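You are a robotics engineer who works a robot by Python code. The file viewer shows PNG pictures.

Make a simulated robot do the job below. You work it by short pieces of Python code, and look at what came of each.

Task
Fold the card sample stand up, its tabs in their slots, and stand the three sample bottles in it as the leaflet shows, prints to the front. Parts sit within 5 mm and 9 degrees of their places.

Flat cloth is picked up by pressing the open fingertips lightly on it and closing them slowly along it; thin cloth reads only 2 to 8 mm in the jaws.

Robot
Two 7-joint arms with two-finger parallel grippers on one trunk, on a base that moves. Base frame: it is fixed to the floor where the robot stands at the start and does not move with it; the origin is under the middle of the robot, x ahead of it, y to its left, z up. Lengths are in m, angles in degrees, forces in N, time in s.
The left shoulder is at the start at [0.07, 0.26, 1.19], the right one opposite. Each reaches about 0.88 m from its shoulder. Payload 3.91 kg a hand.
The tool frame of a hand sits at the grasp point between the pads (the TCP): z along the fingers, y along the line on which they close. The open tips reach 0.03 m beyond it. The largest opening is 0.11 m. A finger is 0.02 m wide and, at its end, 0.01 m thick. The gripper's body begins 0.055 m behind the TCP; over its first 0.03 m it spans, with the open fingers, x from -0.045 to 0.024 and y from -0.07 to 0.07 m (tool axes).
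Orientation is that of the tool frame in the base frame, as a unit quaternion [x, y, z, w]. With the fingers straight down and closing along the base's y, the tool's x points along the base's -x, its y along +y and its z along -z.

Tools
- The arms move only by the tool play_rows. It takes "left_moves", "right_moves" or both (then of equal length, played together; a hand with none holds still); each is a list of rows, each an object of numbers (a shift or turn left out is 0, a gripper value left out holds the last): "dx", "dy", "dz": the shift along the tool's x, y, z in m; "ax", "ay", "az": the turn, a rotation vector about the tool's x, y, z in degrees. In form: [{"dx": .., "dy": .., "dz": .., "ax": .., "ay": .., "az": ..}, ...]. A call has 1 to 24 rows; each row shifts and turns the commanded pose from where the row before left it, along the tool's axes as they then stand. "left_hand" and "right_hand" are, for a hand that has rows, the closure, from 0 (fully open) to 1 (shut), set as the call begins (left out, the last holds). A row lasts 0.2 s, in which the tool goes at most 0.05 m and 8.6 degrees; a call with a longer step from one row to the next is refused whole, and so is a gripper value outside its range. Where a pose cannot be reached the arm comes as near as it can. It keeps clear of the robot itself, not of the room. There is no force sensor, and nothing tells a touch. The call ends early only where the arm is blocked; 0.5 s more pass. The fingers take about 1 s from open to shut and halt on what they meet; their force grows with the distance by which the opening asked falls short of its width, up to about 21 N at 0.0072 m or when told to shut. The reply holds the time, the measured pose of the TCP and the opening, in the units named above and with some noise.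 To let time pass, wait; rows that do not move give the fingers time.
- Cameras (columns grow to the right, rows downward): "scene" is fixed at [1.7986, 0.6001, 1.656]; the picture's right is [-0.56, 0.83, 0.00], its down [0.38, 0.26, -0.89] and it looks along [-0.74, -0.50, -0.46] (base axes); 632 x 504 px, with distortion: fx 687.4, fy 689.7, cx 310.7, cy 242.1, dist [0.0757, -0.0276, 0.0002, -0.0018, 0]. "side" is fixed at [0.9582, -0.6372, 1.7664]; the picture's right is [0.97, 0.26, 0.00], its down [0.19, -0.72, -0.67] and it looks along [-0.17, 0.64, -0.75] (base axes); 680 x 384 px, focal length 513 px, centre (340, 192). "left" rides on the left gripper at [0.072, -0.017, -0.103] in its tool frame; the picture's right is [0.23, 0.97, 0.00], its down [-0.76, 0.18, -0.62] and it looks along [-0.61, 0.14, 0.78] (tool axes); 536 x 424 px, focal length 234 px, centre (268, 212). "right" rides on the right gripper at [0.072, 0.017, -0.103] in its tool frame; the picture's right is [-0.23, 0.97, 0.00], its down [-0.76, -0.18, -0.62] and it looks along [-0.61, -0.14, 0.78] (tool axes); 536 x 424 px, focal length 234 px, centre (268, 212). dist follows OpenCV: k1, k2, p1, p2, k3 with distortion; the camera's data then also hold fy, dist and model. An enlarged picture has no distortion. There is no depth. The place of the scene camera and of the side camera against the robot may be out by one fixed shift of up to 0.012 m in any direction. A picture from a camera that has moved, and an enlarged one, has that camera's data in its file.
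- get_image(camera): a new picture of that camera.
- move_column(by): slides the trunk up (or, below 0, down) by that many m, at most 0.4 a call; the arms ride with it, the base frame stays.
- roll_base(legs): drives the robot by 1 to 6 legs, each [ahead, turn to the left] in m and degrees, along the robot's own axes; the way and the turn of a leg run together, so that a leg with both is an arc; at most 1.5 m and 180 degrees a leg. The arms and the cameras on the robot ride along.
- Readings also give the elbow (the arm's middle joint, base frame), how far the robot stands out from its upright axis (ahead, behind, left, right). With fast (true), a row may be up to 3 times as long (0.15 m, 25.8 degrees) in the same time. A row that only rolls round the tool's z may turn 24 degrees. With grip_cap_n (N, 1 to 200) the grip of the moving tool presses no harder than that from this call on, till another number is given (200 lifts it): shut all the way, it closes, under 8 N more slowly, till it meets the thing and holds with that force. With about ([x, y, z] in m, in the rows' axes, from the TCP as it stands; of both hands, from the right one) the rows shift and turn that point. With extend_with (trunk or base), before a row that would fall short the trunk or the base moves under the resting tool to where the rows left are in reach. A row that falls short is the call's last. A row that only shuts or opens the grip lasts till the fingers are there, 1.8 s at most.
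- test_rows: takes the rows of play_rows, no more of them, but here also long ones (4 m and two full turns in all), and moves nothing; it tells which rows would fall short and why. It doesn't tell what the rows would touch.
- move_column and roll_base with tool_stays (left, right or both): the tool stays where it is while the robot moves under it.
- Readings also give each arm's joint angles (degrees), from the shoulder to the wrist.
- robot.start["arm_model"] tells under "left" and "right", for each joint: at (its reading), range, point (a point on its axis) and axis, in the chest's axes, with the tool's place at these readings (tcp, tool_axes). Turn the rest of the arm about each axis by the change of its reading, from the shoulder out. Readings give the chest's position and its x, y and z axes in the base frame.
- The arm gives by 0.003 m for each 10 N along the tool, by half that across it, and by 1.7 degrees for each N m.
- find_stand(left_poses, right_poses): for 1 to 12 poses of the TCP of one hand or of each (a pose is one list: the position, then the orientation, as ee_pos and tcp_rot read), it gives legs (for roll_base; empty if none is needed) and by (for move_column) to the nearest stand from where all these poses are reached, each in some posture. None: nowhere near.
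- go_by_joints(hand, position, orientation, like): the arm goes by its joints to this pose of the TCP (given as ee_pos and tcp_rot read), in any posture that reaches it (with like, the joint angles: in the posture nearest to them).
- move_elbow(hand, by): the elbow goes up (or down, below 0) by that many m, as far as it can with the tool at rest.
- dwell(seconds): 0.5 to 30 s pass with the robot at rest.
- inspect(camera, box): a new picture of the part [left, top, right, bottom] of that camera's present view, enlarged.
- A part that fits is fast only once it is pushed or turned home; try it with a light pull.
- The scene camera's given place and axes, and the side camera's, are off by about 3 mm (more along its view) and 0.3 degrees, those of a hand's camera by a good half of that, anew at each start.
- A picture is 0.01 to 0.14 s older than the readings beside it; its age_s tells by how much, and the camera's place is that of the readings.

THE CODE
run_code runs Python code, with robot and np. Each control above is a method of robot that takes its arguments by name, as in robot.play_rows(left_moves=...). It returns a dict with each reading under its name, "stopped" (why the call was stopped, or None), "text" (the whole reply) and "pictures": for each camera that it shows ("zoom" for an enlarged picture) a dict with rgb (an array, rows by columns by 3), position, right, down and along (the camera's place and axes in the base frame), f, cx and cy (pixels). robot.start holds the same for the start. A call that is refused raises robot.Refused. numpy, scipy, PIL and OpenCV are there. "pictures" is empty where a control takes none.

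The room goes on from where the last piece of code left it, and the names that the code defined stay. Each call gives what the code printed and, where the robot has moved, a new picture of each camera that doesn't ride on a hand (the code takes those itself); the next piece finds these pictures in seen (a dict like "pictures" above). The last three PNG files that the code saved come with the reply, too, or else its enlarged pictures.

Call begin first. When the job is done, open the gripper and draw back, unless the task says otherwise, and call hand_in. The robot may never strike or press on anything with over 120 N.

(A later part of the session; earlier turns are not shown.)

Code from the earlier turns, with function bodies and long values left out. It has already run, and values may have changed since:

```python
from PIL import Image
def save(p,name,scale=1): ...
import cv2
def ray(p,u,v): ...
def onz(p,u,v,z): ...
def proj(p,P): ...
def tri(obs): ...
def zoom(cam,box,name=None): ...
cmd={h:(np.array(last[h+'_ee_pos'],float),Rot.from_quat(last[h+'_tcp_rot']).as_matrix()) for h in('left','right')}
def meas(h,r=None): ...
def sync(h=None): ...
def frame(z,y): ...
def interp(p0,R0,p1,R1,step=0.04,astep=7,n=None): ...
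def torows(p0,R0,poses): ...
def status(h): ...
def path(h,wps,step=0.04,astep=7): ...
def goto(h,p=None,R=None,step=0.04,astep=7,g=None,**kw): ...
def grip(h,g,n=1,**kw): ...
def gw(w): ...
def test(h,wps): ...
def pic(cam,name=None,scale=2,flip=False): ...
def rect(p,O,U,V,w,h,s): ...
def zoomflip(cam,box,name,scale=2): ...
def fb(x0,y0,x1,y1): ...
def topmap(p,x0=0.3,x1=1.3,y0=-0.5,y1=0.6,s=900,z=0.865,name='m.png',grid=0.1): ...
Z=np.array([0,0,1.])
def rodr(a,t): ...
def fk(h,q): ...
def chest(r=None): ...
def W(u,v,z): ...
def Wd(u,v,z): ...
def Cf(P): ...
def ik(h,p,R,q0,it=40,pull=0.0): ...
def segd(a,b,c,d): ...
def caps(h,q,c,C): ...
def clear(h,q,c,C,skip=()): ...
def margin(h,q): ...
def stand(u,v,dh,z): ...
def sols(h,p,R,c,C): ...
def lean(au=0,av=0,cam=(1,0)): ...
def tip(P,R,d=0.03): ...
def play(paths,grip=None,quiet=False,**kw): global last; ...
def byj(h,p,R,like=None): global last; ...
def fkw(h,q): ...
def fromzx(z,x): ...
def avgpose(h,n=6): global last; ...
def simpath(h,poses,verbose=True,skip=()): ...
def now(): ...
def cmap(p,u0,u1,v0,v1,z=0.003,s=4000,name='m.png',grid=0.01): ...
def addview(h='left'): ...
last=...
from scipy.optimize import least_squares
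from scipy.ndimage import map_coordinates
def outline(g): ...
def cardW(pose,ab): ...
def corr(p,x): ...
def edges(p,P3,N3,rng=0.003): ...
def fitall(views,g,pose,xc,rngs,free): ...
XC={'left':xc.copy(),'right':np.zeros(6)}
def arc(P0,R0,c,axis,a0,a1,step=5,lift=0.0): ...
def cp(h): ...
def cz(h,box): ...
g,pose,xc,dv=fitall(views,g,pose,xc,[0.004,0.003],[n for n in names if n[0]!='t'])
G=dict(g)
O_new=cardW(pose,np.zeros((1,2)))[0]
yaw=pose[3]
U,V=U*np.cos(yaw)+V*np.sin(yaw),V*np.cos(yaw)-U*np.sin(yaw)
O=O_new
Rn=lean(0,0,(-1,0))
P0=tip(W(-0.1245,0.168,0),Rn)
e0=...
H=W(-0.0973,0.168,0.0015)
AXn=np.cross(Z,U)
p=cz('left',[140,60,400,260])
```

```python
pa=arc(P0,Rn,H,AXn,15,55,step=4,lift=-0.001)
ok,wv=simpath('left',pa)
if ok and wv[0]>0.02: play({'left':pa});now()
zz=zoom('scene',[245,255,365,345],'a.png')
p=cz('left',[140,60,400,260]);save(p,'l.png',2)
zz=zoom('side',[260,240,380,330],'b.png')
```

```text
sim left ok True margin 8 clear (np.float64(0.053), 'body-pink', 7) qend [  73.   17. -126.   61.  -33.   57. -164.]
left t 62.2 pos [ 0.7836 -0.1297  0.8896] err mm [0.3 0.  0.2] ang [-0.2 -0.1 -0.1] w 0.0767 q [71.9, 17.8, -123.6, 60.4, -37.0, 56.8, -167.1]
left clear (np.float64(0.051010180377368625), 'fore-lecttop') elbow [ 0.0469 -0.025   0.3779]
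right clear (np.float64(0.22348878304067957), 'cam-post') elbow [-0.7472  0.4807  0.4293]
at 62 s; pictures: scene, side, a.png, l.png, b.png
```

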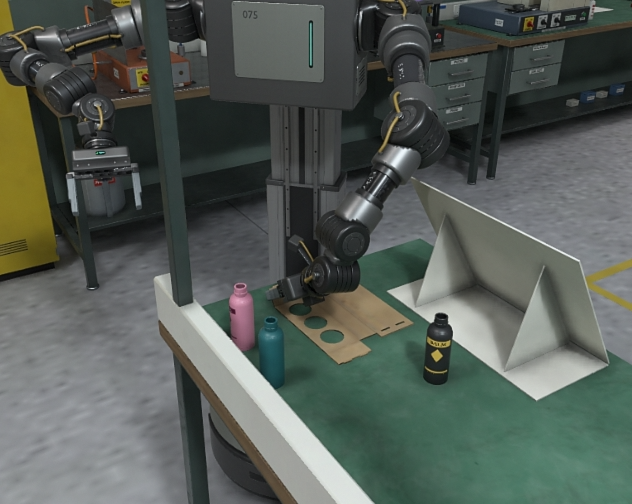

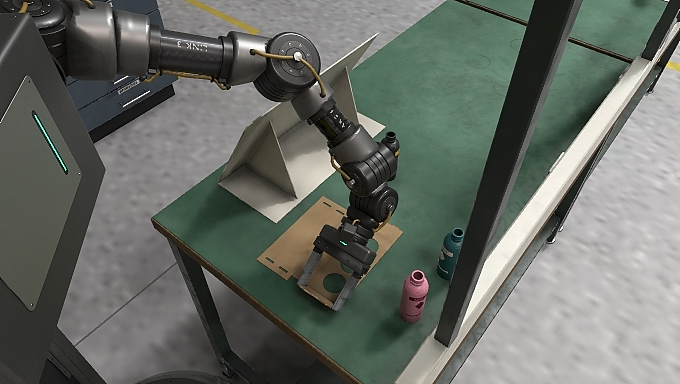

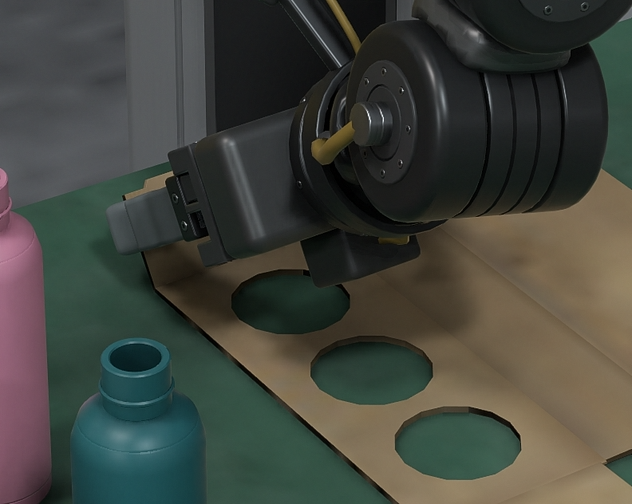

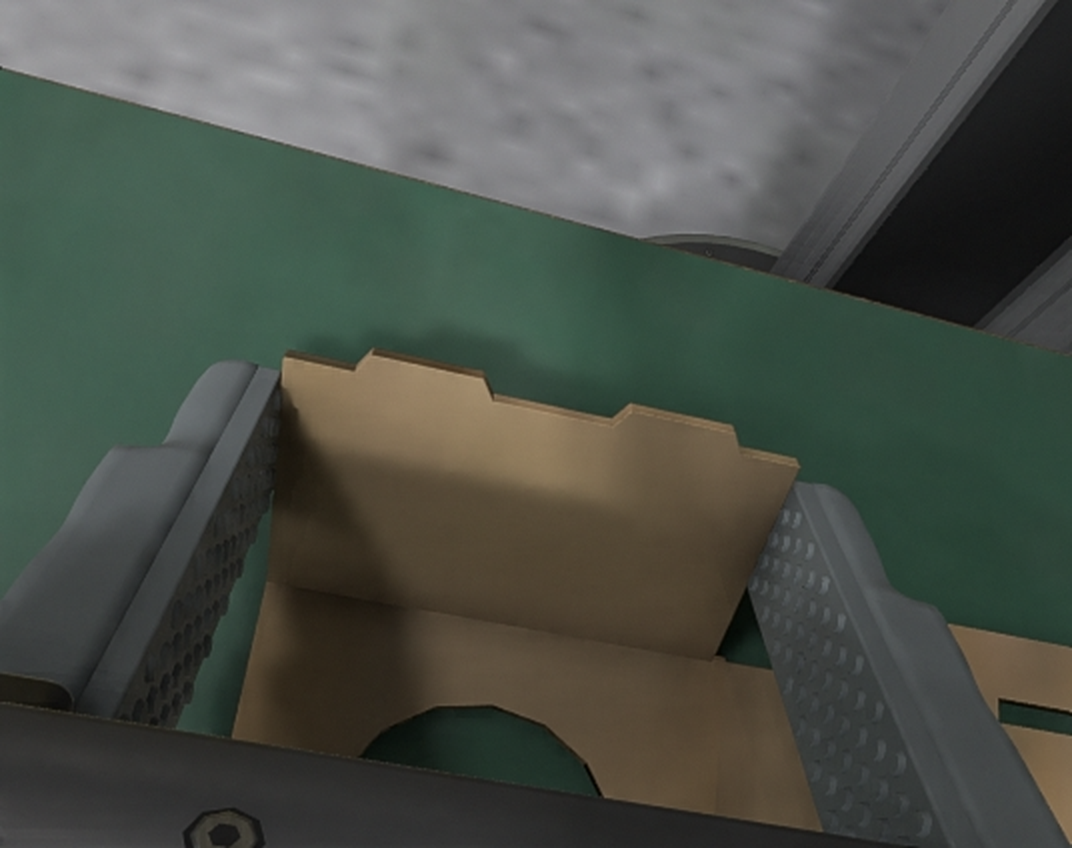

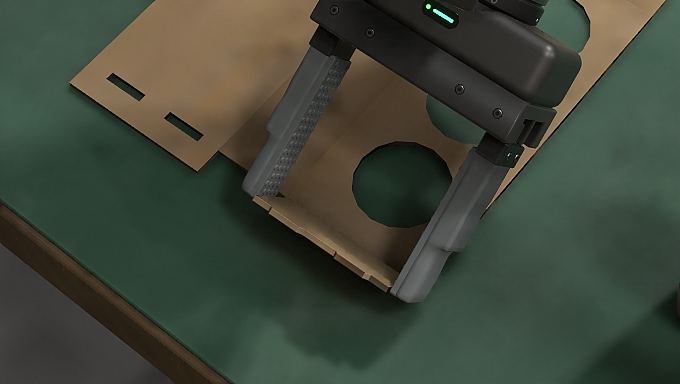

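```python
grip('left',gw(0.096),n=4)
p=cz('left',[140,60,400,260]);save(p,'l.png',2)
last=robot.dwell(seconds=2)
p2=cz('left',[140,60,400,260]);save(p2,'a.png',1)
```

```text
left t 63.4 pos [ 0.7837 -0.1299  0.8894] err mm [ 0.4 -0.2 -0. ] ang [-0.2 -0.1 -0.2] w 0.0965 q [71.9, 17.7, -123.6, 60.3, -37.1, 56.8, -167.1]
at 65 s; pictures: scene, side, l.png, a.png
```

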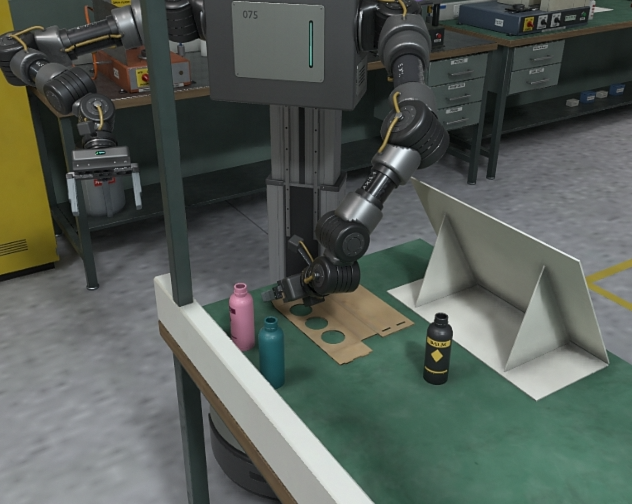

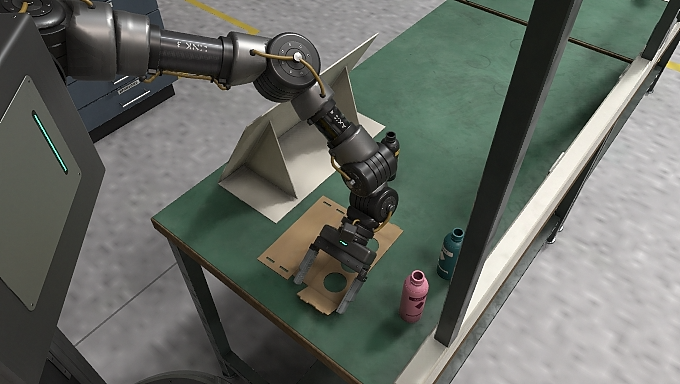

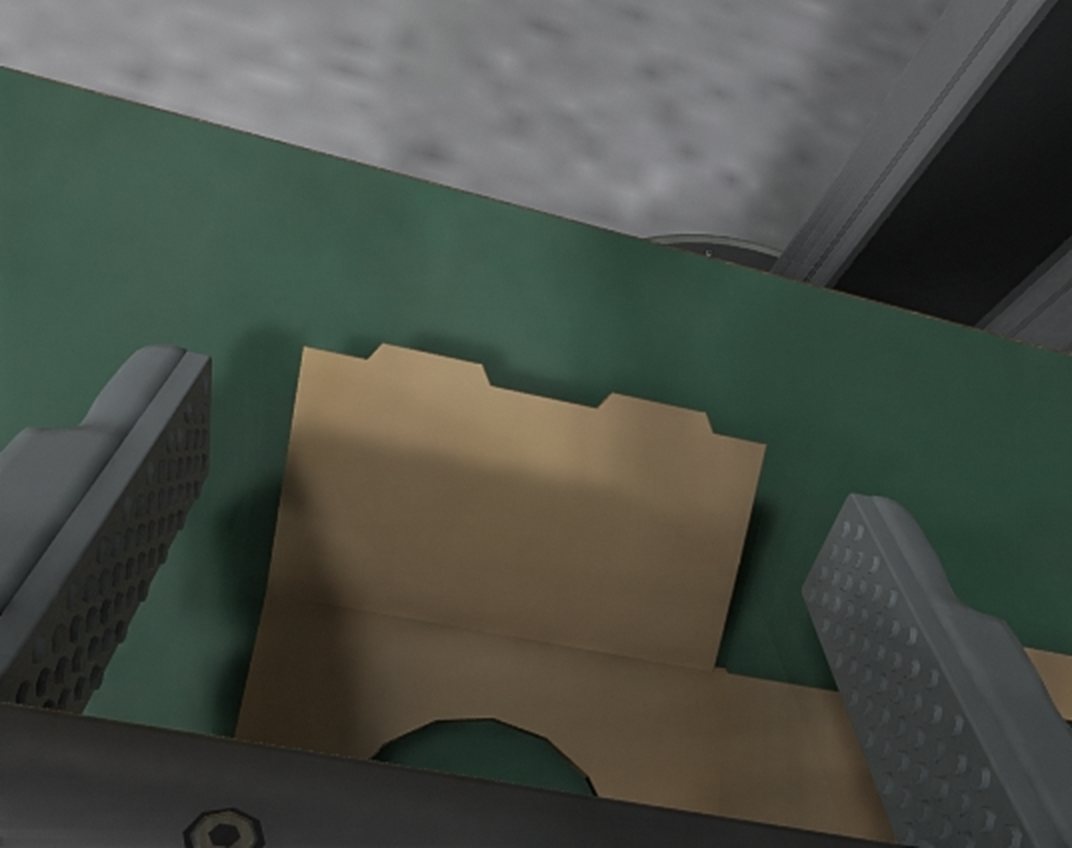

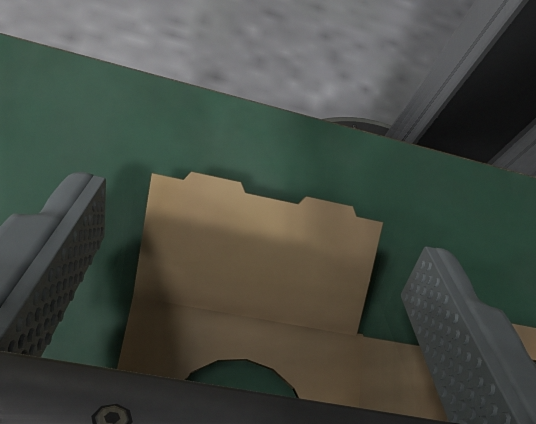

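```python
TH=0.003;H1=0.0846;H2=0.1265;LT=0.0973
def panelT(st):
    """st: dict u,v,yaw(deg),a1,a2,an,af (deg). returns maps from flat coords (a,b,h about mid-plane) to card-frame coords"""
    def rot(axis,ang,c):
        R=rodr(np.array(axis,float),np.radians(ang));M=np.eye(4);M[:3,:3]=R;M[:3,3]=np.array(c)-R@np.array(c);return M
    B=rot((0,0,1),st['yaw'],(0,0,0));B[:3,3]=(st['u'],st['v'],TH/2+st.get('z',0))
    B=B@rot((1,0,0),st.get('a0',0),(0,0,0))
    K=B@rot((1,0,0),st['a1'],(0,H1,0));T=K@rot((1,0,0),st['a2'],(0,H2,0))
    return dict(base=B,back=K,top=T,near=T@rot((0,1,0),st['an'],(-LT,0,0)),far=T@rot((0,1,0),-st['af'],(LT,0,0)))
def cpt(st,pan,a,b,s=0):
    x=panelT(st)[pan]@np.array([a,b,s*TH/2,1]);return W(*x[:3])
def polys():
    g=G;o=[]
    o.append(('base',[(-g['Lb'],0),(g['Lb'],0),(g['Lb'],H1),(-g['Lb'],H1)]))
    for s in(-1,1):
        for b0,b1 in((g['s1'],g['s2']),(g['s3'],g['s4'])): o.append(('base',[(s*g['sa0'],b0),(s*g['sa1'],b0),(s*g['sa1'],b1),(s*g['sa0'],b1)]))
        L,Lt=g['Ll'],g['Ltab']
        o.append(('near' if s<0 else 'far',[(s*LT,g['B1']),(s*L,g['B1']),(s*L,.1387),(s*Lt,.1406),(s*Lt,.1568),(s*L,.1587),(s*L,.1768),(s*Lt,.1787),(s*Lt,.1949),(s*L,.1968),(s*L,g['B2']),(s*LT,g['B2'])]))
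    o.append(('back',[(-LT,H1),(LT,H1),(LT,H2),(-LT,H2)]));o.append(('top',[(-LT,H2),(LT,H2),(LT,g['B2']),(-LT,g['B2'])]))
    for k in(-1,0,1): o.append(('top',[(k*g['pitch']+g['rh']*np.cos(t),g['Bh']+g['rh']*np.sin(t)) for t in np.arange(16)*np.pi/8]))
    return o
def overlay(p,st,name,scale=2,sides=(1,-1)):
    im=cv2.resize(p['rgb'],None,fx=scale,fy=scale,interpolation=cv2.INTER_CUBIC);T=panelT(st);ov=im.copy()
    for pan,pl in polys():
        for s in sides:
            X=np.array([(T[pan]@np.array([a,b,s*TH/2,1]))[:3] for a,b in pl]);X=O+X[:,:1]*U+X[:,1:2]*V+X[:,2:]*Z
            if np.min((X-p['position'])@p['along'])<0.01: continue
            uv=proj(p,X)*scale
            cv2.polylines(ov,[np.round(uv*16).astype(np.int32)],True,(255,0,0) if s>0 else (0,200,255),1,cv2.LINE_AA,4)
    im=cv2.addWeighted(im,0.4,ov,0.6,0)
    if name: Image.fromarray(im).save(name)
    return im
def fitpts(obs,st,free):
    """obs: (pic,(pan,a,b,s),(x,y)) in that picture's own pixels"""
    def res(x):
        s=dict(st);s.update(zip(free,x));return np.concatenate([proj(p,cpt(s,*k))-np.array(uv) for p,k,uv in obs])
    r=least_squares(res,[st[k] for k in free],x_scale=[0.001 if k in 'uvz' else 1 for k in free]);s=dict(st);s.update(zip(free,map(float,r.x)))
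    print({k:round(v,4) for k,v in s.items()},'res px',np.round(r.fun,1));return s
ST=dict(u=0,v=0,yaw=0,a1=0,a2=0,an=30,af=0)
g=G
ST=fitpts([(p,('near',-g['Ll'],g['B2'],1),(303/2,347/2)),(p,('near',-g['Ll'],g['B1'],1),(766/2,445/2)),(p,('near',-LT,g['B1'],1),(716/2,668/2)),(p,('near',-LT,g['B2'],1),(266/2,598/2))],ST,['u','v','an'])
overlay(p,ST,'l.png')
```

```text
{'u': 0.0025, 'v': -0.0001, 'yaw': 0, 'a1': 0, 'a2': 0, 'an': 26.9059, 'af': 0} res px [ 1.  -0.4  0.2  0.1 -1.7  2.6  0.3 -2. ]
at 65 s; pictures: l.png
```

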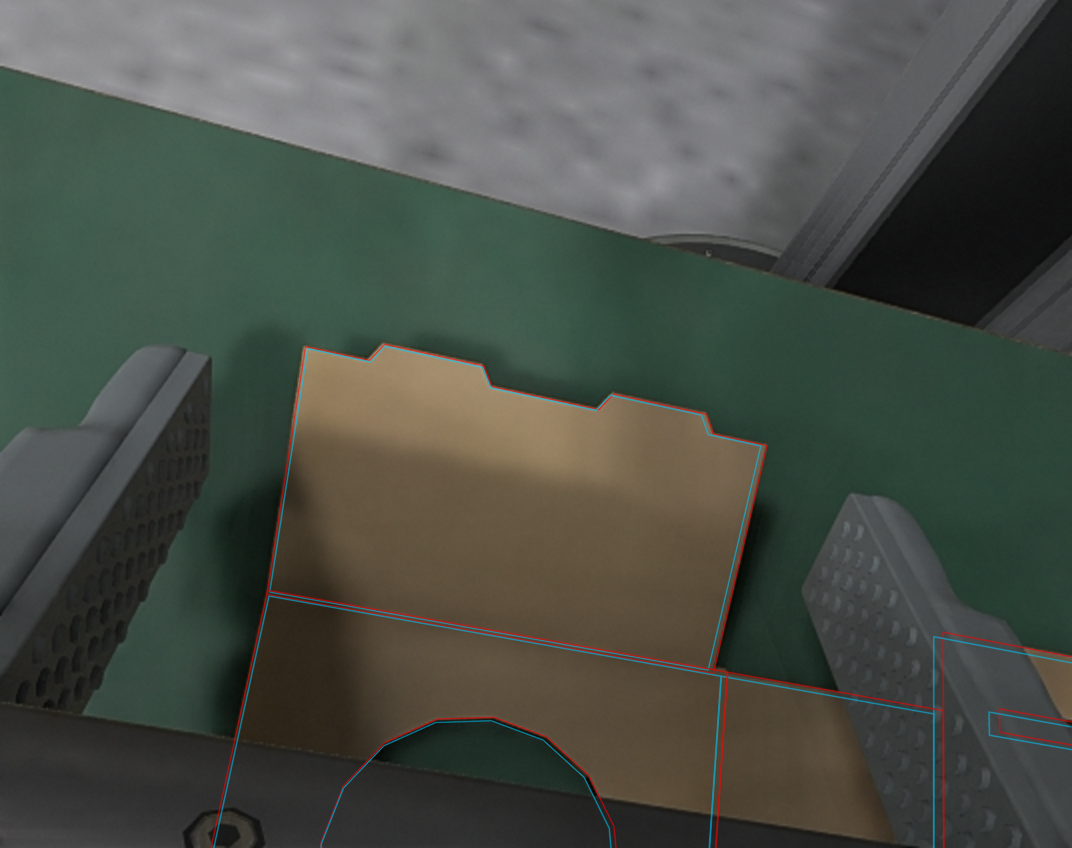

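```python
def legpinch(side,ang,ln,r,cam,st):
    """TCP pose whose tip centre lies on the leg at radius r, tool leaned by ln toward +u"""
    s=-1 if side=='near' else 1
    s2=dict(st);s2['an' if s<0 else 'af']=ang
    Q=rodr(-Z,np.radians(st['yaw']));R=Q@lean(ln,0,cam)
    return tip(cpt(s2,side,s*(LT+r),0.168),R),R,cpt(s2,side,s*LT,0.168),Q@np.cross(Z,U)*(-s)
ST['u']=0.002
P1,R1,H,AX=legpinch('near',27,-30,0.024,(-1,0),ST)
P1=P1+0.003*R1[:,2]
print(Cf(P1),Cf(P1+R1@np.array([0.01,0,0.03])),Cf(P1+R1@np.array([-0.01,0,0.03])))
pa=path('left',[(cmd['left'][0]+0.02*Z,None),(P1+0.02*Z,R1),(P1,R1)],astep=6)
simpath('left',pa);simpath('left',pa+arc(P1,R1,H,AX,0,78));print(test('left',[(cmd['left'][0]+0.02*Z,None),(P1+0.02*Z,R1),(P1,R1)]))
```

```text
[-0.1302  0.1679  0.0358] [-0.1238  0.1679  0.0048] [-0.1065  0.1679  0.0148]
sim left ok True margin 3 clear (np.float64(0.053), 'body-pink', 1) qend [  79.  -13. -132.   92.  -80.  -24. -108.]
sim left ok True margin 3 clear (np.float64(0.053), 'body-pink', 1) qend [  74.   19. -122.   63.  -42.   50. -169.]
every row is in reach
at 65 s; pictures: scene, side
```

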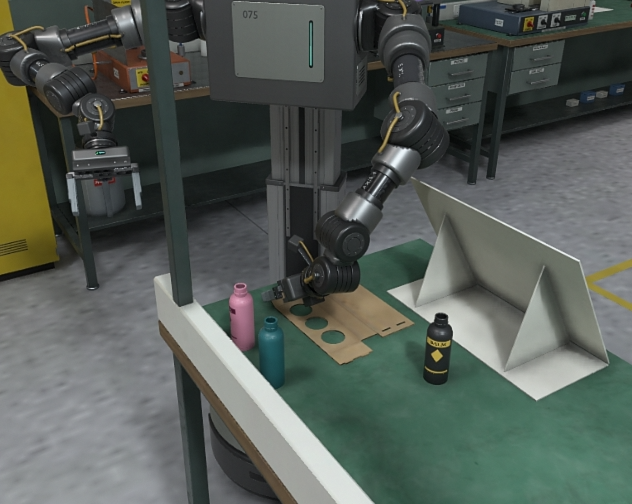

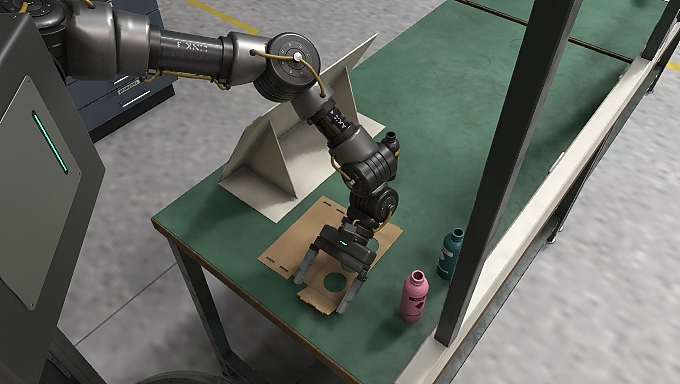

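```python
P1,R1,H,AX=legpinch('near',27,-20,0.026,(-1,0),ST)
P1=P1+0.003*R1[:,2]
print(Cf(P1+R1@np.array([0.01,0,0.03])),Cf(P1+R1@np.array([-0.01,0,0.03])))
pa=path('left',[(cmd['left'][0]+0.02*Z,None),(P1+0.02*Z,R1),(P1,R1)],astep=6)
simpath('left',pa)
assert play({'left':pa})
grip('left',1.0,n=3,grip_cap_n=14)
pA=cz('left',[140,60,400,260]);overlay(pA,ST,'a.png')
pa=arc(P1,R1,H,AX,0,70,step=4)
ok,wv=simpath('left',pa)
assert ok and wv[0]>0.02
play({'left':pa});now()
pB=cz('left',[140,60,400,260]);overlay(pB,dict(ST,an=97),'b.png')
grip('left',gw(0.096),n=4)
pC=cz('left',[140,60,400,260]);overlay(pC,dict(ST,an=69),'c.png')
```

```text
[-0.1268  0.1679  0.0071] [-0.108   0.1679  0.0139]
sim left ok True margin 7 clear (np.float64(0.053), 'body-pink', 1) qend [  81.   -5. -128.   95.  -72.  -22. -117.]
left t 69.0 pos [ 0.7673 -0.1655  0.8903] err mm [-1.5 -0.5  1.3] ang [-0.  -0.   0.3] w 0.0965 q [82.5, -6.7, -131.1, 95.7, -68.9, -20.5, -115.2]
left t 70.6 pos [ 0.7683 -0.1651  0.8895] err mm [-0.5 -0.1  0.5] ang [0.1 0.1 0.2] w 0.0765 q [82.5, -6.8, -131.2, 95.5, -68.9, -20.4, -115.3]
sim left ok True margin 4 clear (np.float64(0.053), 'body-pink', 14) qend [  74.   19. -124.   62.  -40.   52. -168.]
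left t 74.6 pos [ 0.791  -0.1124  0.8967] err mm [0.9 0.5 1.8] ang [ 0.  -0.1 -0.2] w 0.0765 q [74.2, 19.0, -122.2, 62.5, -41.6, 51.9, -168.9]
left clear (np.float64(0.055387352504487446), 'body-pink') elbow [ 0.0573 -0.0239  0.3922]
right clear (np.float64(0.22381769925818365), 'cam-post') elbow [-0.7478  0.4807  0.4258]
left t 75.8 pos [ 0.7896 -0.1126  0.8954] err mm [-0.5  0.3  0.5] ang [ 0.  -0.1 -0.2] w 0.0966 q [74.2, 19.1, -122.3, 62.5, -41.5, 52.0, -169.0]
at 76 s; pictures: scene, side, a.png, b.png, c.png
```

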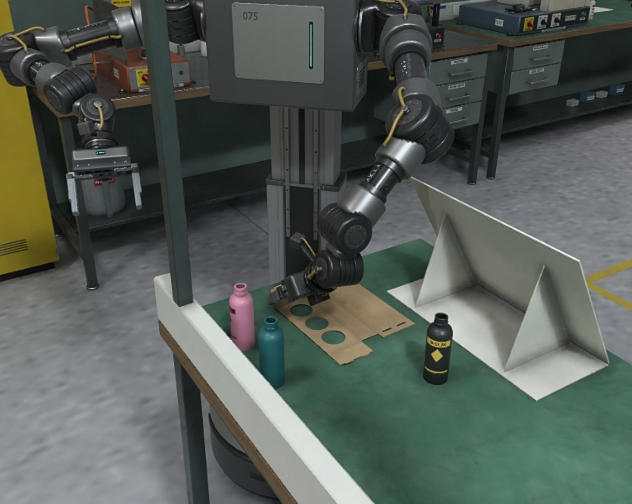

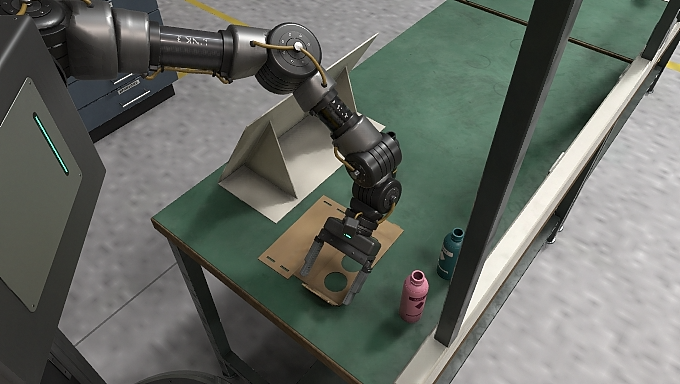

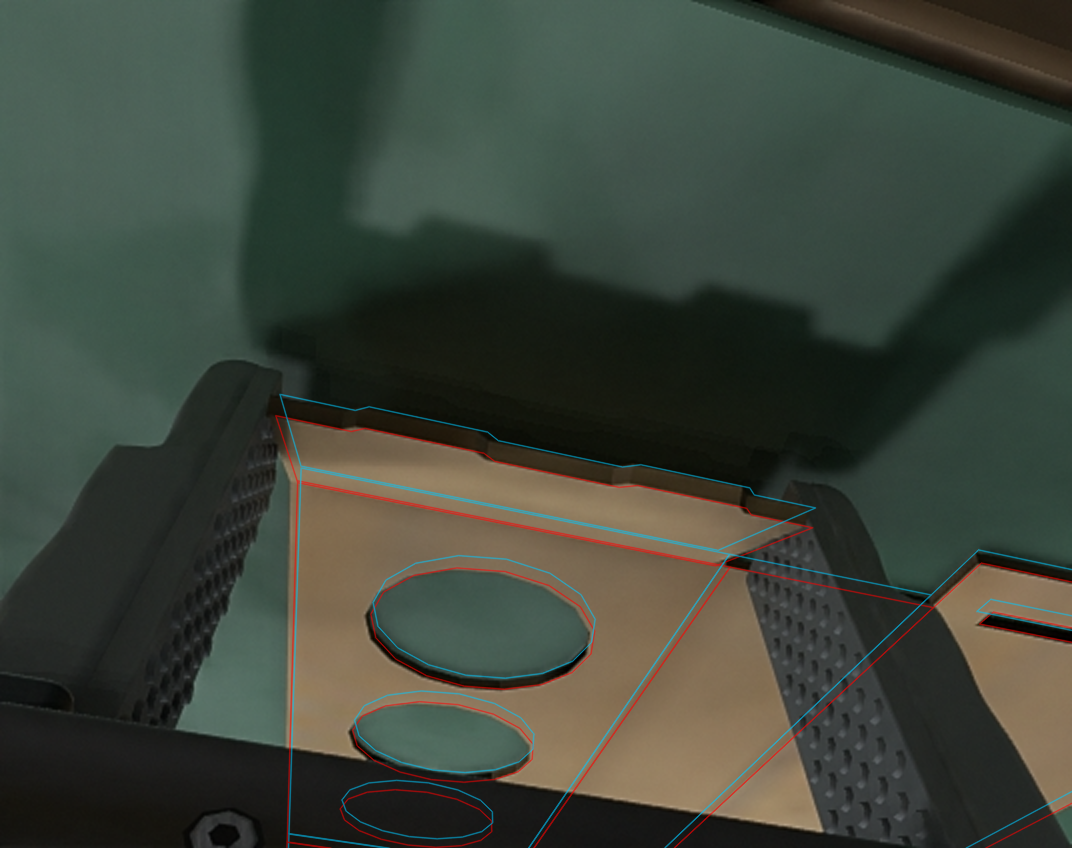

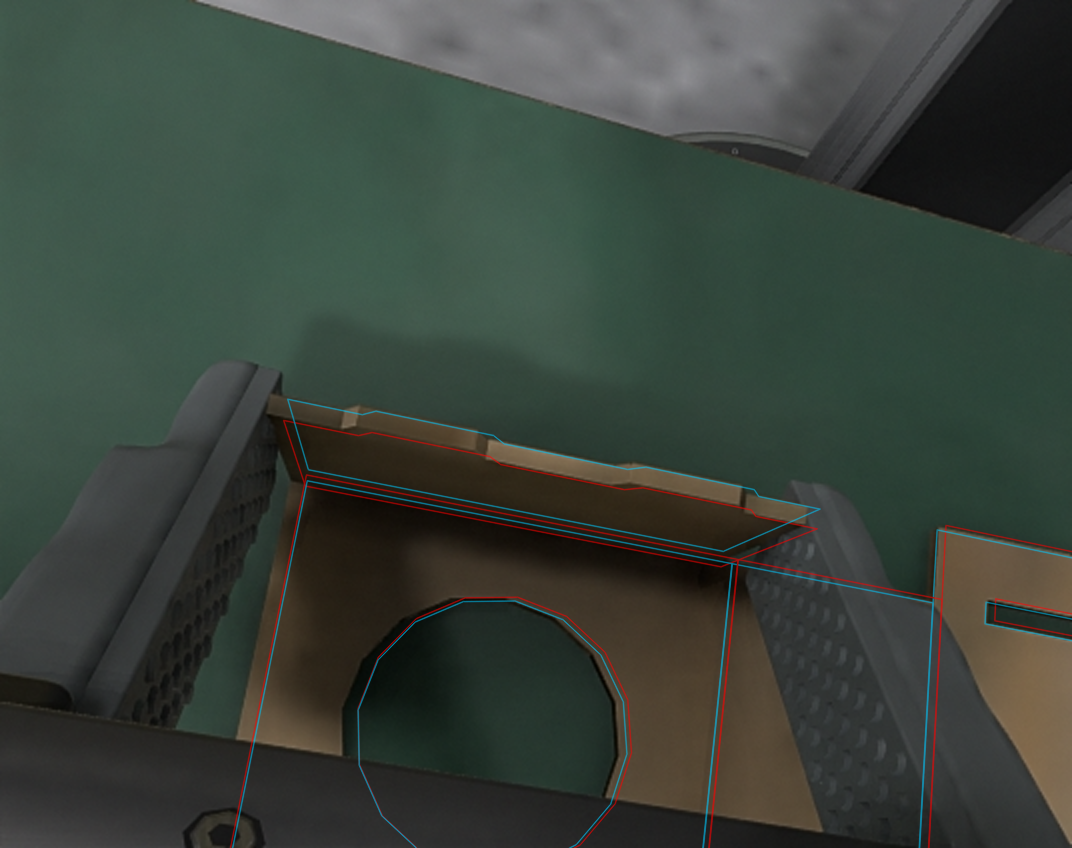

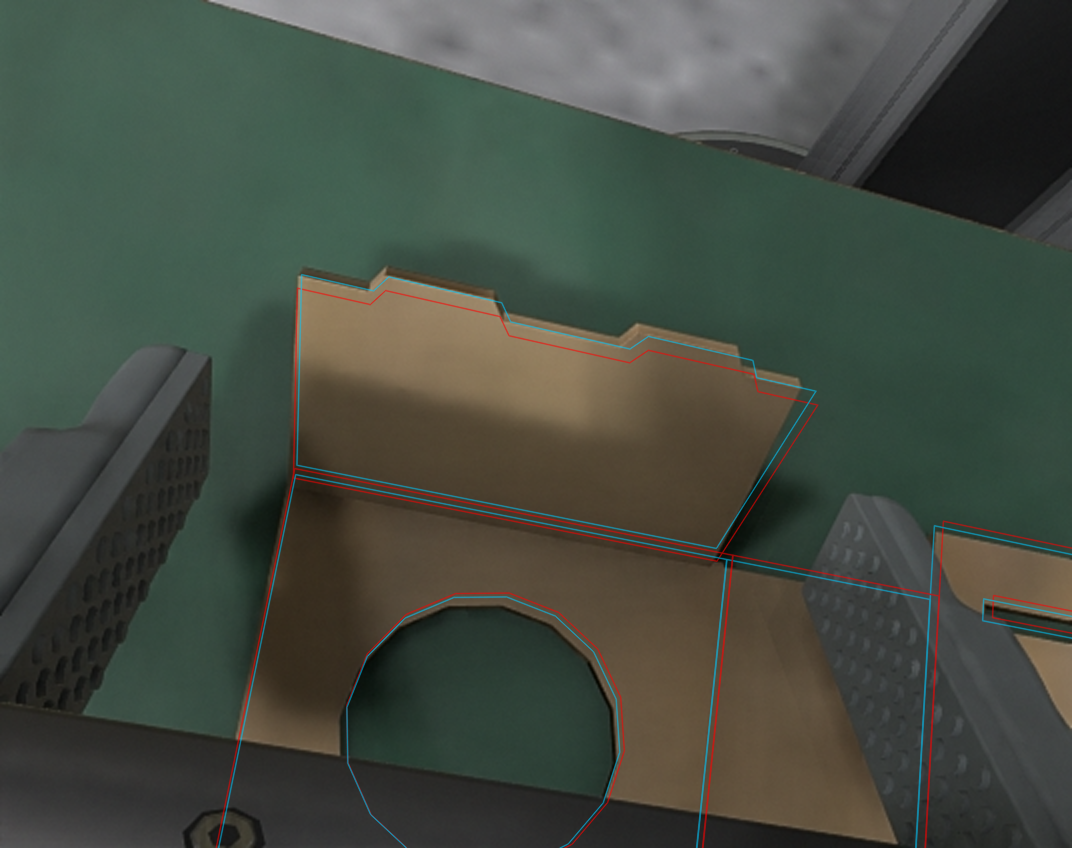

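```python
def toW(X): return O+X[:,:1]*U+X[:,1:2]*V+X[:,2:3]*Z
def edge_samples(step=0.004):
    out=[]
    for pan,pl in polys():
        n=len(pl)
        for i in range(n):
            a=np.array(pl[i]);b=np.array(pl[(i+1)%n]);L=np.linalg.norm(b-a)
            if L<0.004: continue
            k=max(1,int(L/step));d=(b-a)/L
            for s in(1,-1):
                for t in (np.arange(k)+.5)/k: out.append((pan,np.r_[a+(b-a)*t,s*TH/2,1],np.r_[d,0,0]))
    return np.array([o[0] for o in out]),np.array([o[1] for o in out]),np.array([o[2] for o in out])
ES=edge_samples()
def es3(st,idx=None):
    T=panelT(st);pn,X,D=ES if idx is None else (ES[0][idx],ES[1][idx],ES[2][idx]);P=np.zeros((len(X),3));Q=P.copy()
    for k,M in T.items():
        m=pn==k;P[m]=(X[m]@M.T)[:,:3];Q[m]=((X[m]+D[m]*0.001)@M.T)[:,:3]
    return toW(P),toW(Q)
def rmask(p,st,sc=3):
    h,w=p['rgb'].shape[:2];T=panelT(st);M=np.zeros((h*sc,w*sc),np.uint8);PL=polys()
    for pan in T:
        for s in(-1,-.5,0,.5,1):
            m=np.zeros_like(M);first=True
            for q,pl in PL:
                if q!=pan: continue
                X=toW(np.array([(T[pan]@np.array([a,b,s*TH/2,1]))[:3] for a,b in pl]))
                uv=(proj(p,X)+0.0)*sc;cv2.fillPoly(m,[np.round(np.clip(uv,-2e4,2e4)*16).astype(np.int32)],255 if first else 0,8,4);first=False
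            M|=m
    return M
def silobs(p,st,rg):
    M=rmask(p,st);P,Q=es3(st);uv=proj(p,P);d=proj(p,Q)-uv;d/=np.linalg.norm(d,axis=1)[:,None]+1e-9;n=np.stack([-d[:,1],d[:,0]],1)
    im=p['rgb'].astype(float);c=(im[...,0]-im[...,1])/(im[...,0]+im[...,1]+6);h,w=c.shape
    ts=np.arange(-rg,rg+.01,.5);out=[]
    for i in range(len(P)):
        if not(rg+2<uv[i,0]<w-rg-3 and rg+2<uv[i,1]<h-rg-3) or (P[i]-p['position'])@p['along']<0.02: continue
        a=M[int((uv[i,1]+n[i,1]*0.8)*3),int((uv[i,0]+n[i,0]*0.8)*3)]>0;b=M[int((uv[i,1]-n[i,1]*0.8)*3),int((uv[i,0]-n[i,0]*0.8)*3)]>0
        if a==b: continue
        nn=n[i] if b else -n[i]
        L=uv[i]+ts[:,None]*nn;s=map_coordinates(c,[L[:,1],L[:,0]],order=1)
        if s[:3].mean()<0.02 or s[-3:].mean()>-0.09: continue
        k=np.argmax(s<-0.04)
        if k<1 or (s[k:]>0).any(): continue
        f=(s[k-1]+0.04)/(s[k-1]-s[k]);out.append((i,L[k-1]+f*(L[k]-L[k-1]),nn))
    return out
def fitsil(pics,st,free,rgs=(12,7,4,3),verbose=True):
    for rg in rgs:
        obs=[silobs(p,st,rg) for p in pics];obs=[(p,np.array([a[0] for a in o]),np.array([a[1] for a in o]),np.array([a[2] for a in o])) for p,o in zip(pics,obs) if o]
        x0=np.array([st.get(k,0.) for k in free],float);xs=np.array([0.001 if k in('u','v','z') else 1 for k in free])
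        def res(x):
            s=dict(st);s.update(zip(free,x));return np.concatenate([np.sum((proj(p,es3(s,i)[0])-uv)*nn,1) for p,i,uv,nn in obs]+[(x-x0)/xs*0.1])
        r=least_squares(res,x0,x_scale=xs,loss='cauchy',f_scale=max(0.7,rg/4));st=dict(st);st.update(zip(free,map(float,r.x)))
    if verbose: print({k:round(v,4 if k in('u','v','z') else 1) for k,v in st.items()},'n',[{k:int((ES[0][o[1]]==k).sum()) for k in('base','back','top','near','far')} for o in obs],'med',round(float(np.median(np.abs(r.fun))),2))
    return st
s=fitsil([pA],ST,['u','v','yaw','z','an'])
s=fitsil([pB],dict(ST,an=97),['u','v','yaw','z','an','a1'])
s=fitsil([p],dict(ST,an=27),['u','v','yaw','z','an'])
s=fitsil([pC],dict(ST,an=63),['u','v','yaw','z','an']);overlay(pC,s,'c.png')
```

```text
{'u': 0.0017, 'v': 0.0012, 'yaw': 0.0, 'a1': 0, 'a2': 0, 'an': 26.2, 'af': 0, 'z': 0.0012} n [{'base': 9, 'back': 0, 'top': 82, 'near': 5, 'far': 0}] med 0.24
{'u': 0.003, 'v': 0.0025, 'yaw': 0.1, 'a1': 0.4, 'a2': 0, 'an': 96.4, 'af': 0, 'z': 0.0013} n [{'base': 18, 'back': 1, 'top': 35, 'near': 21, 'far': 0}] med 0.18
{'u': 0.0025, 'v': 0.0001, 'yaw': -0.1, 'a1': 0, 'a2': 0, 'an': 28.4, 'af': 0, 'z': 0.0011} n [{'base': 2, 'back': 5, 'top': 15, 'near': 49, 'far': 0}] med 0.15
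{'u': 0.0033, 'v': 0.0004, 'yaw': -0.3, 'a1': 0, 'a2': 0, 'an': 59.1, 'af': 0, 'z': -0.0008} n [{'base': 13, 'back': 4, 'top': 32, 'near': 35, 'far': 0}] med 0.18
at 76 s; pictures: c.png
```

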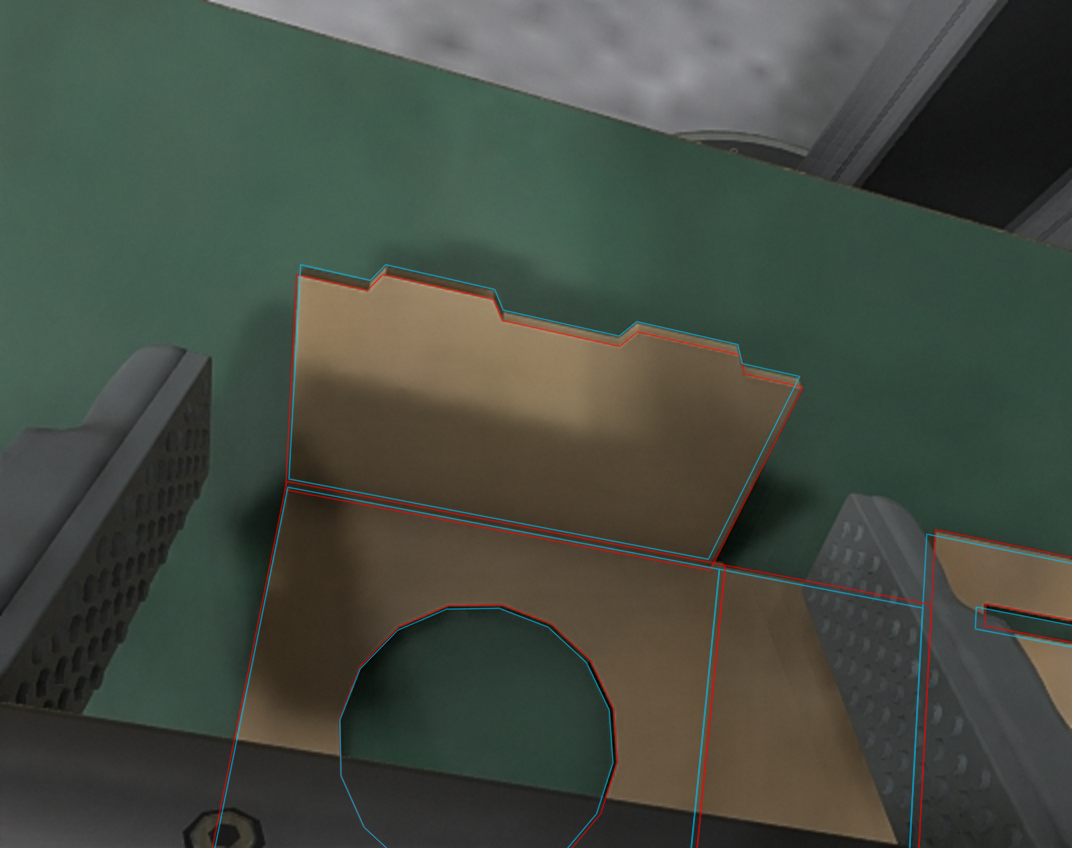

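```python
ST=dict(u=0.0028,v=0.0007,yaw=-0.1,a1=0,a2=0,an=59.5,af=0)
def bendleg(side,a_now,a_to,ln,cam,r=0.022,hold=0,box=[140,60,400,260],up=0.02):
    P1,R1,H,AX=legpinch(side,a_now,ln,r,cam,ST)
    pa=path('left',[(cmd['left'][0]+up*Z,None),(P1+up*Z,R1),(P1,R1)],astep=6)
    ar=arc(P1,R1,H,AX,0,a_to-a_now,step=4)
    ok,wv=simpath('left',pa+ar);assert ok and wv[0]>0.015
    assert play({'left':pa})
    grip('left',1.0,n=3,grip_cap_n=14)
    key='an' if side=='near' else 'af'
    pA=cz('left',box);fitsil([pA],dict(ST,**{key:a_now}),['u','v','yaw','z',key])
    assert play({'left':ar})
    if hold: robot.dwell(seconds=hold)
    pB=cz('left',box);sB=fitsil([pB],dict(ST,**{key:a_to}),['u','v','yaw','z',key]);overlay(pB,sB,'b.png')
    grip('left',gw(0.096),n=4)
    pC=cz('left',box);sC=fitsil([pC],dict(sB,**{key:0.77*a_to-15.4}),['u','v','yaw','z',key],rgs=(20,12,7,4,3));overlay(pC,sC,'c.png')
    return sC
s=bendleg('near',59.5,130,-20,(-1,0))
```

```text
sim left ok True margin 3 clear (np.float64(0.053), 'body-pink', 26) qend [  74.   17. -126.   57.  -38.   57. -169.]
left t 79.2 pos [ 0.7757 -0.1534  0.8995] err mm [1.4 0.8 0.6] ang [-0.1  0.2  0.2] w 0.0966 q [83.6, -4.2, -129.0, 96.8, -70.1, -20.4, -117.0]
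left t 81.0 pos [ 0.7761 -0.1533  0.8993] err mm [1.8 0.9 0.4] ang [-0.   0.2  0.3] w 0.0767 q [83.6, -4.2, -129.0, 96.7, -70.2, -20.3, -117.1]
{'u': 0.0029, 'v': 0.0023, 'yaw': -0.4, 'a1': 0, 'a2': 0, 'an': 57.9, 'af': 0, 'z': 0.0012} n [{'base': 10, 'back': 7, 'top': 98, 'near': 14, 'far': 0}] med 0.18
left t 85.0 pos [ 0.7973 -0.1004  0.8883] err mm [ 0.9 -0.6  0.6] ang [-0.1  0.  -0.2] w 0.0767 q [73.4, 17.6, -124.1, 57.1, -41.7, 56.2, -171.3]
{'u': 0.001, 'v': 0.0017, 'yaw': -0.3, 'a1': 0, 'a2': 0, 'an': 129.5, 'af': 0, 'z': 0.0003} n [{'base': 13, 'back': 7, 'top': 42, 'near': 26, 'far': 0}] med 0.29
left t 86.1 pos [ 0.7974 -0.1005  0.8881] err mm [ 1.  -0.7  0.4] ang [-0.1  0.  -0.2] w 0.0964 q [73.4, 17.5, -124.2, 56.9, -41.6, 56.3, -171.3]
{'u': 0.0032, 'v': 0.0008, 'yaw': -0.2, 'a1': 0, 'a2': 0, 'an': 82.8, 'af': 0, 'z': -0.0001} n [{'base': 13, 'back': 5, 'top': 48, 'near': 35, 'far': 0}] med 0.23
at 86 s; pictures: scene, side, b.png, c.png
```

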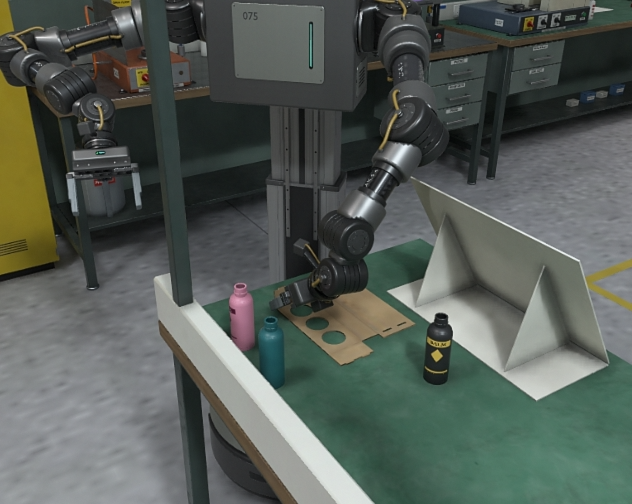

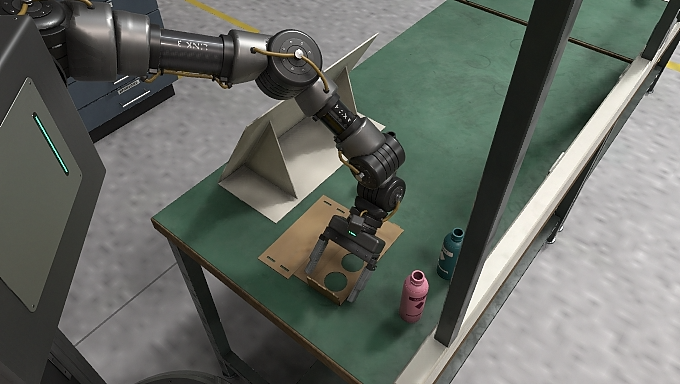

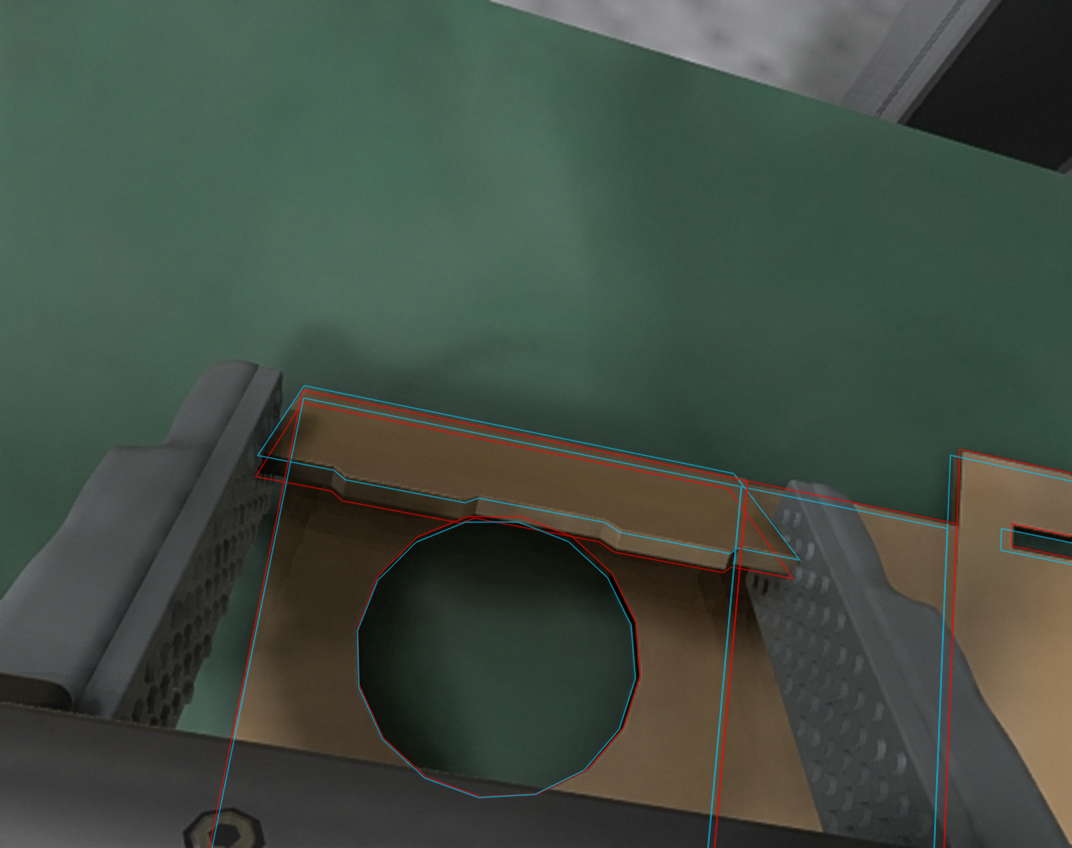

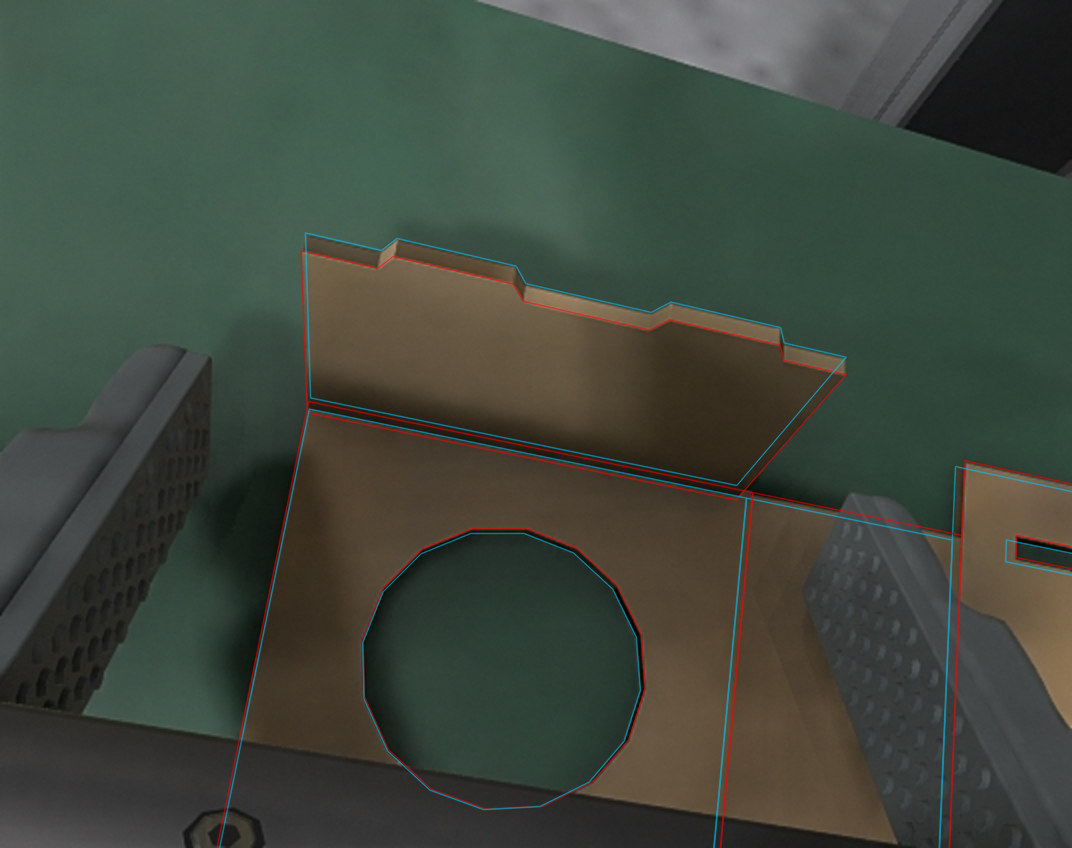

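```python
last=robot.dwell(seconds=15)
pC=cz('left',[140,60,400,260]);s=fitsil([pC],s,['u','v','yaw','z','an'])
ST=dict(u=0.003,v=0.001,yaw=-0.2,a1=0,a2=0,an=82,af=0)
s=bendleg('near',82,139,-12,(-1,0),r=0.024)
```

```text
{'u': 0.0032, 'v': 0.0008, 'yaw': -0.2, 'a1': 0, 'a2': 0, 'an': 82.8, 'af': 0, 'z': -0.0001} n [{'base': 13, 'back': 5, 'top': 48, 'near': 35, 'far': 0}] med 0.25
sim left ok True margin 3 clear (np.float64(0.052), 'body-pink', 22) qend [  75.   19. -124.   62.  -41.   49. -169.]
left t 104.3 pos [ 0.7784 -0.1431  0.906 ] err mm [-1.  -0.2  1.1] ang [-0.2  0.1  0.2] w 0.0964 q [85.1, 2.5, -127.3, 97.8, -63.1, -16.6, -125.5]
left t 105.9 pos [ 0.7788 -0.143   0.9058] err mm [-0.6 -0.1  0.9] ang [0.  0.1 0.2] w 0.0764 q [85.1, 2.5, -127.3, 97.7, -63.1, -16.6, -125.5]
{'u': 0.0032, 'v': 0.0013, 'yaw': -0.6, 'a1': 0, 'a2': 0, 'an': 82.3, 'af': 0, 'z': 0.0009} n [{'base': 12, 'back': 10, 'top': 67, 'near': 29, 'far': 0}] med 0.25
left t 109.3 pos [ 0.7972 -0.0973  0.8896] err mm [-0.5  0.3  0.9] ang [-0.4 -0.   0. ] w 0.0764 q [74.9, 19.1, -123.4, 62.0, -41.5, 48.6, -169.1]
{'u': 0.0009, 'v': 0.0001, 'yaw': -0.8, 'a1': 0, 'a2': 0, 'an': 140.2, 'af': 0, 'z': 0.0001} n [{'base': 12, 'back': 10, 'top': 44, 'near': 30, 'far': 0}] med 0.26
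left t 110.4 pos [ 0.7975 -0.0975  0.8895] err mm [-0.2  0.1  0.8] ang [0.1 0.1 0. ] w 0.0966 q [75.0, 18.8, -123.6, 61.9, -41.8, 48.5, -168.8]
{'u': 0.003, 'v': 0.0006, 'yaw': -0.6, 'a1': 0, 'a2': 0, 'an': 92.5, 'af': 0, 'z': 0.0011} n [{'base': 13, 'back': 9, 'top': 62, 'near': 34, 'far': 0}] med 0.25
at 110 s; pictures: scene, side, b.png, c.png
```

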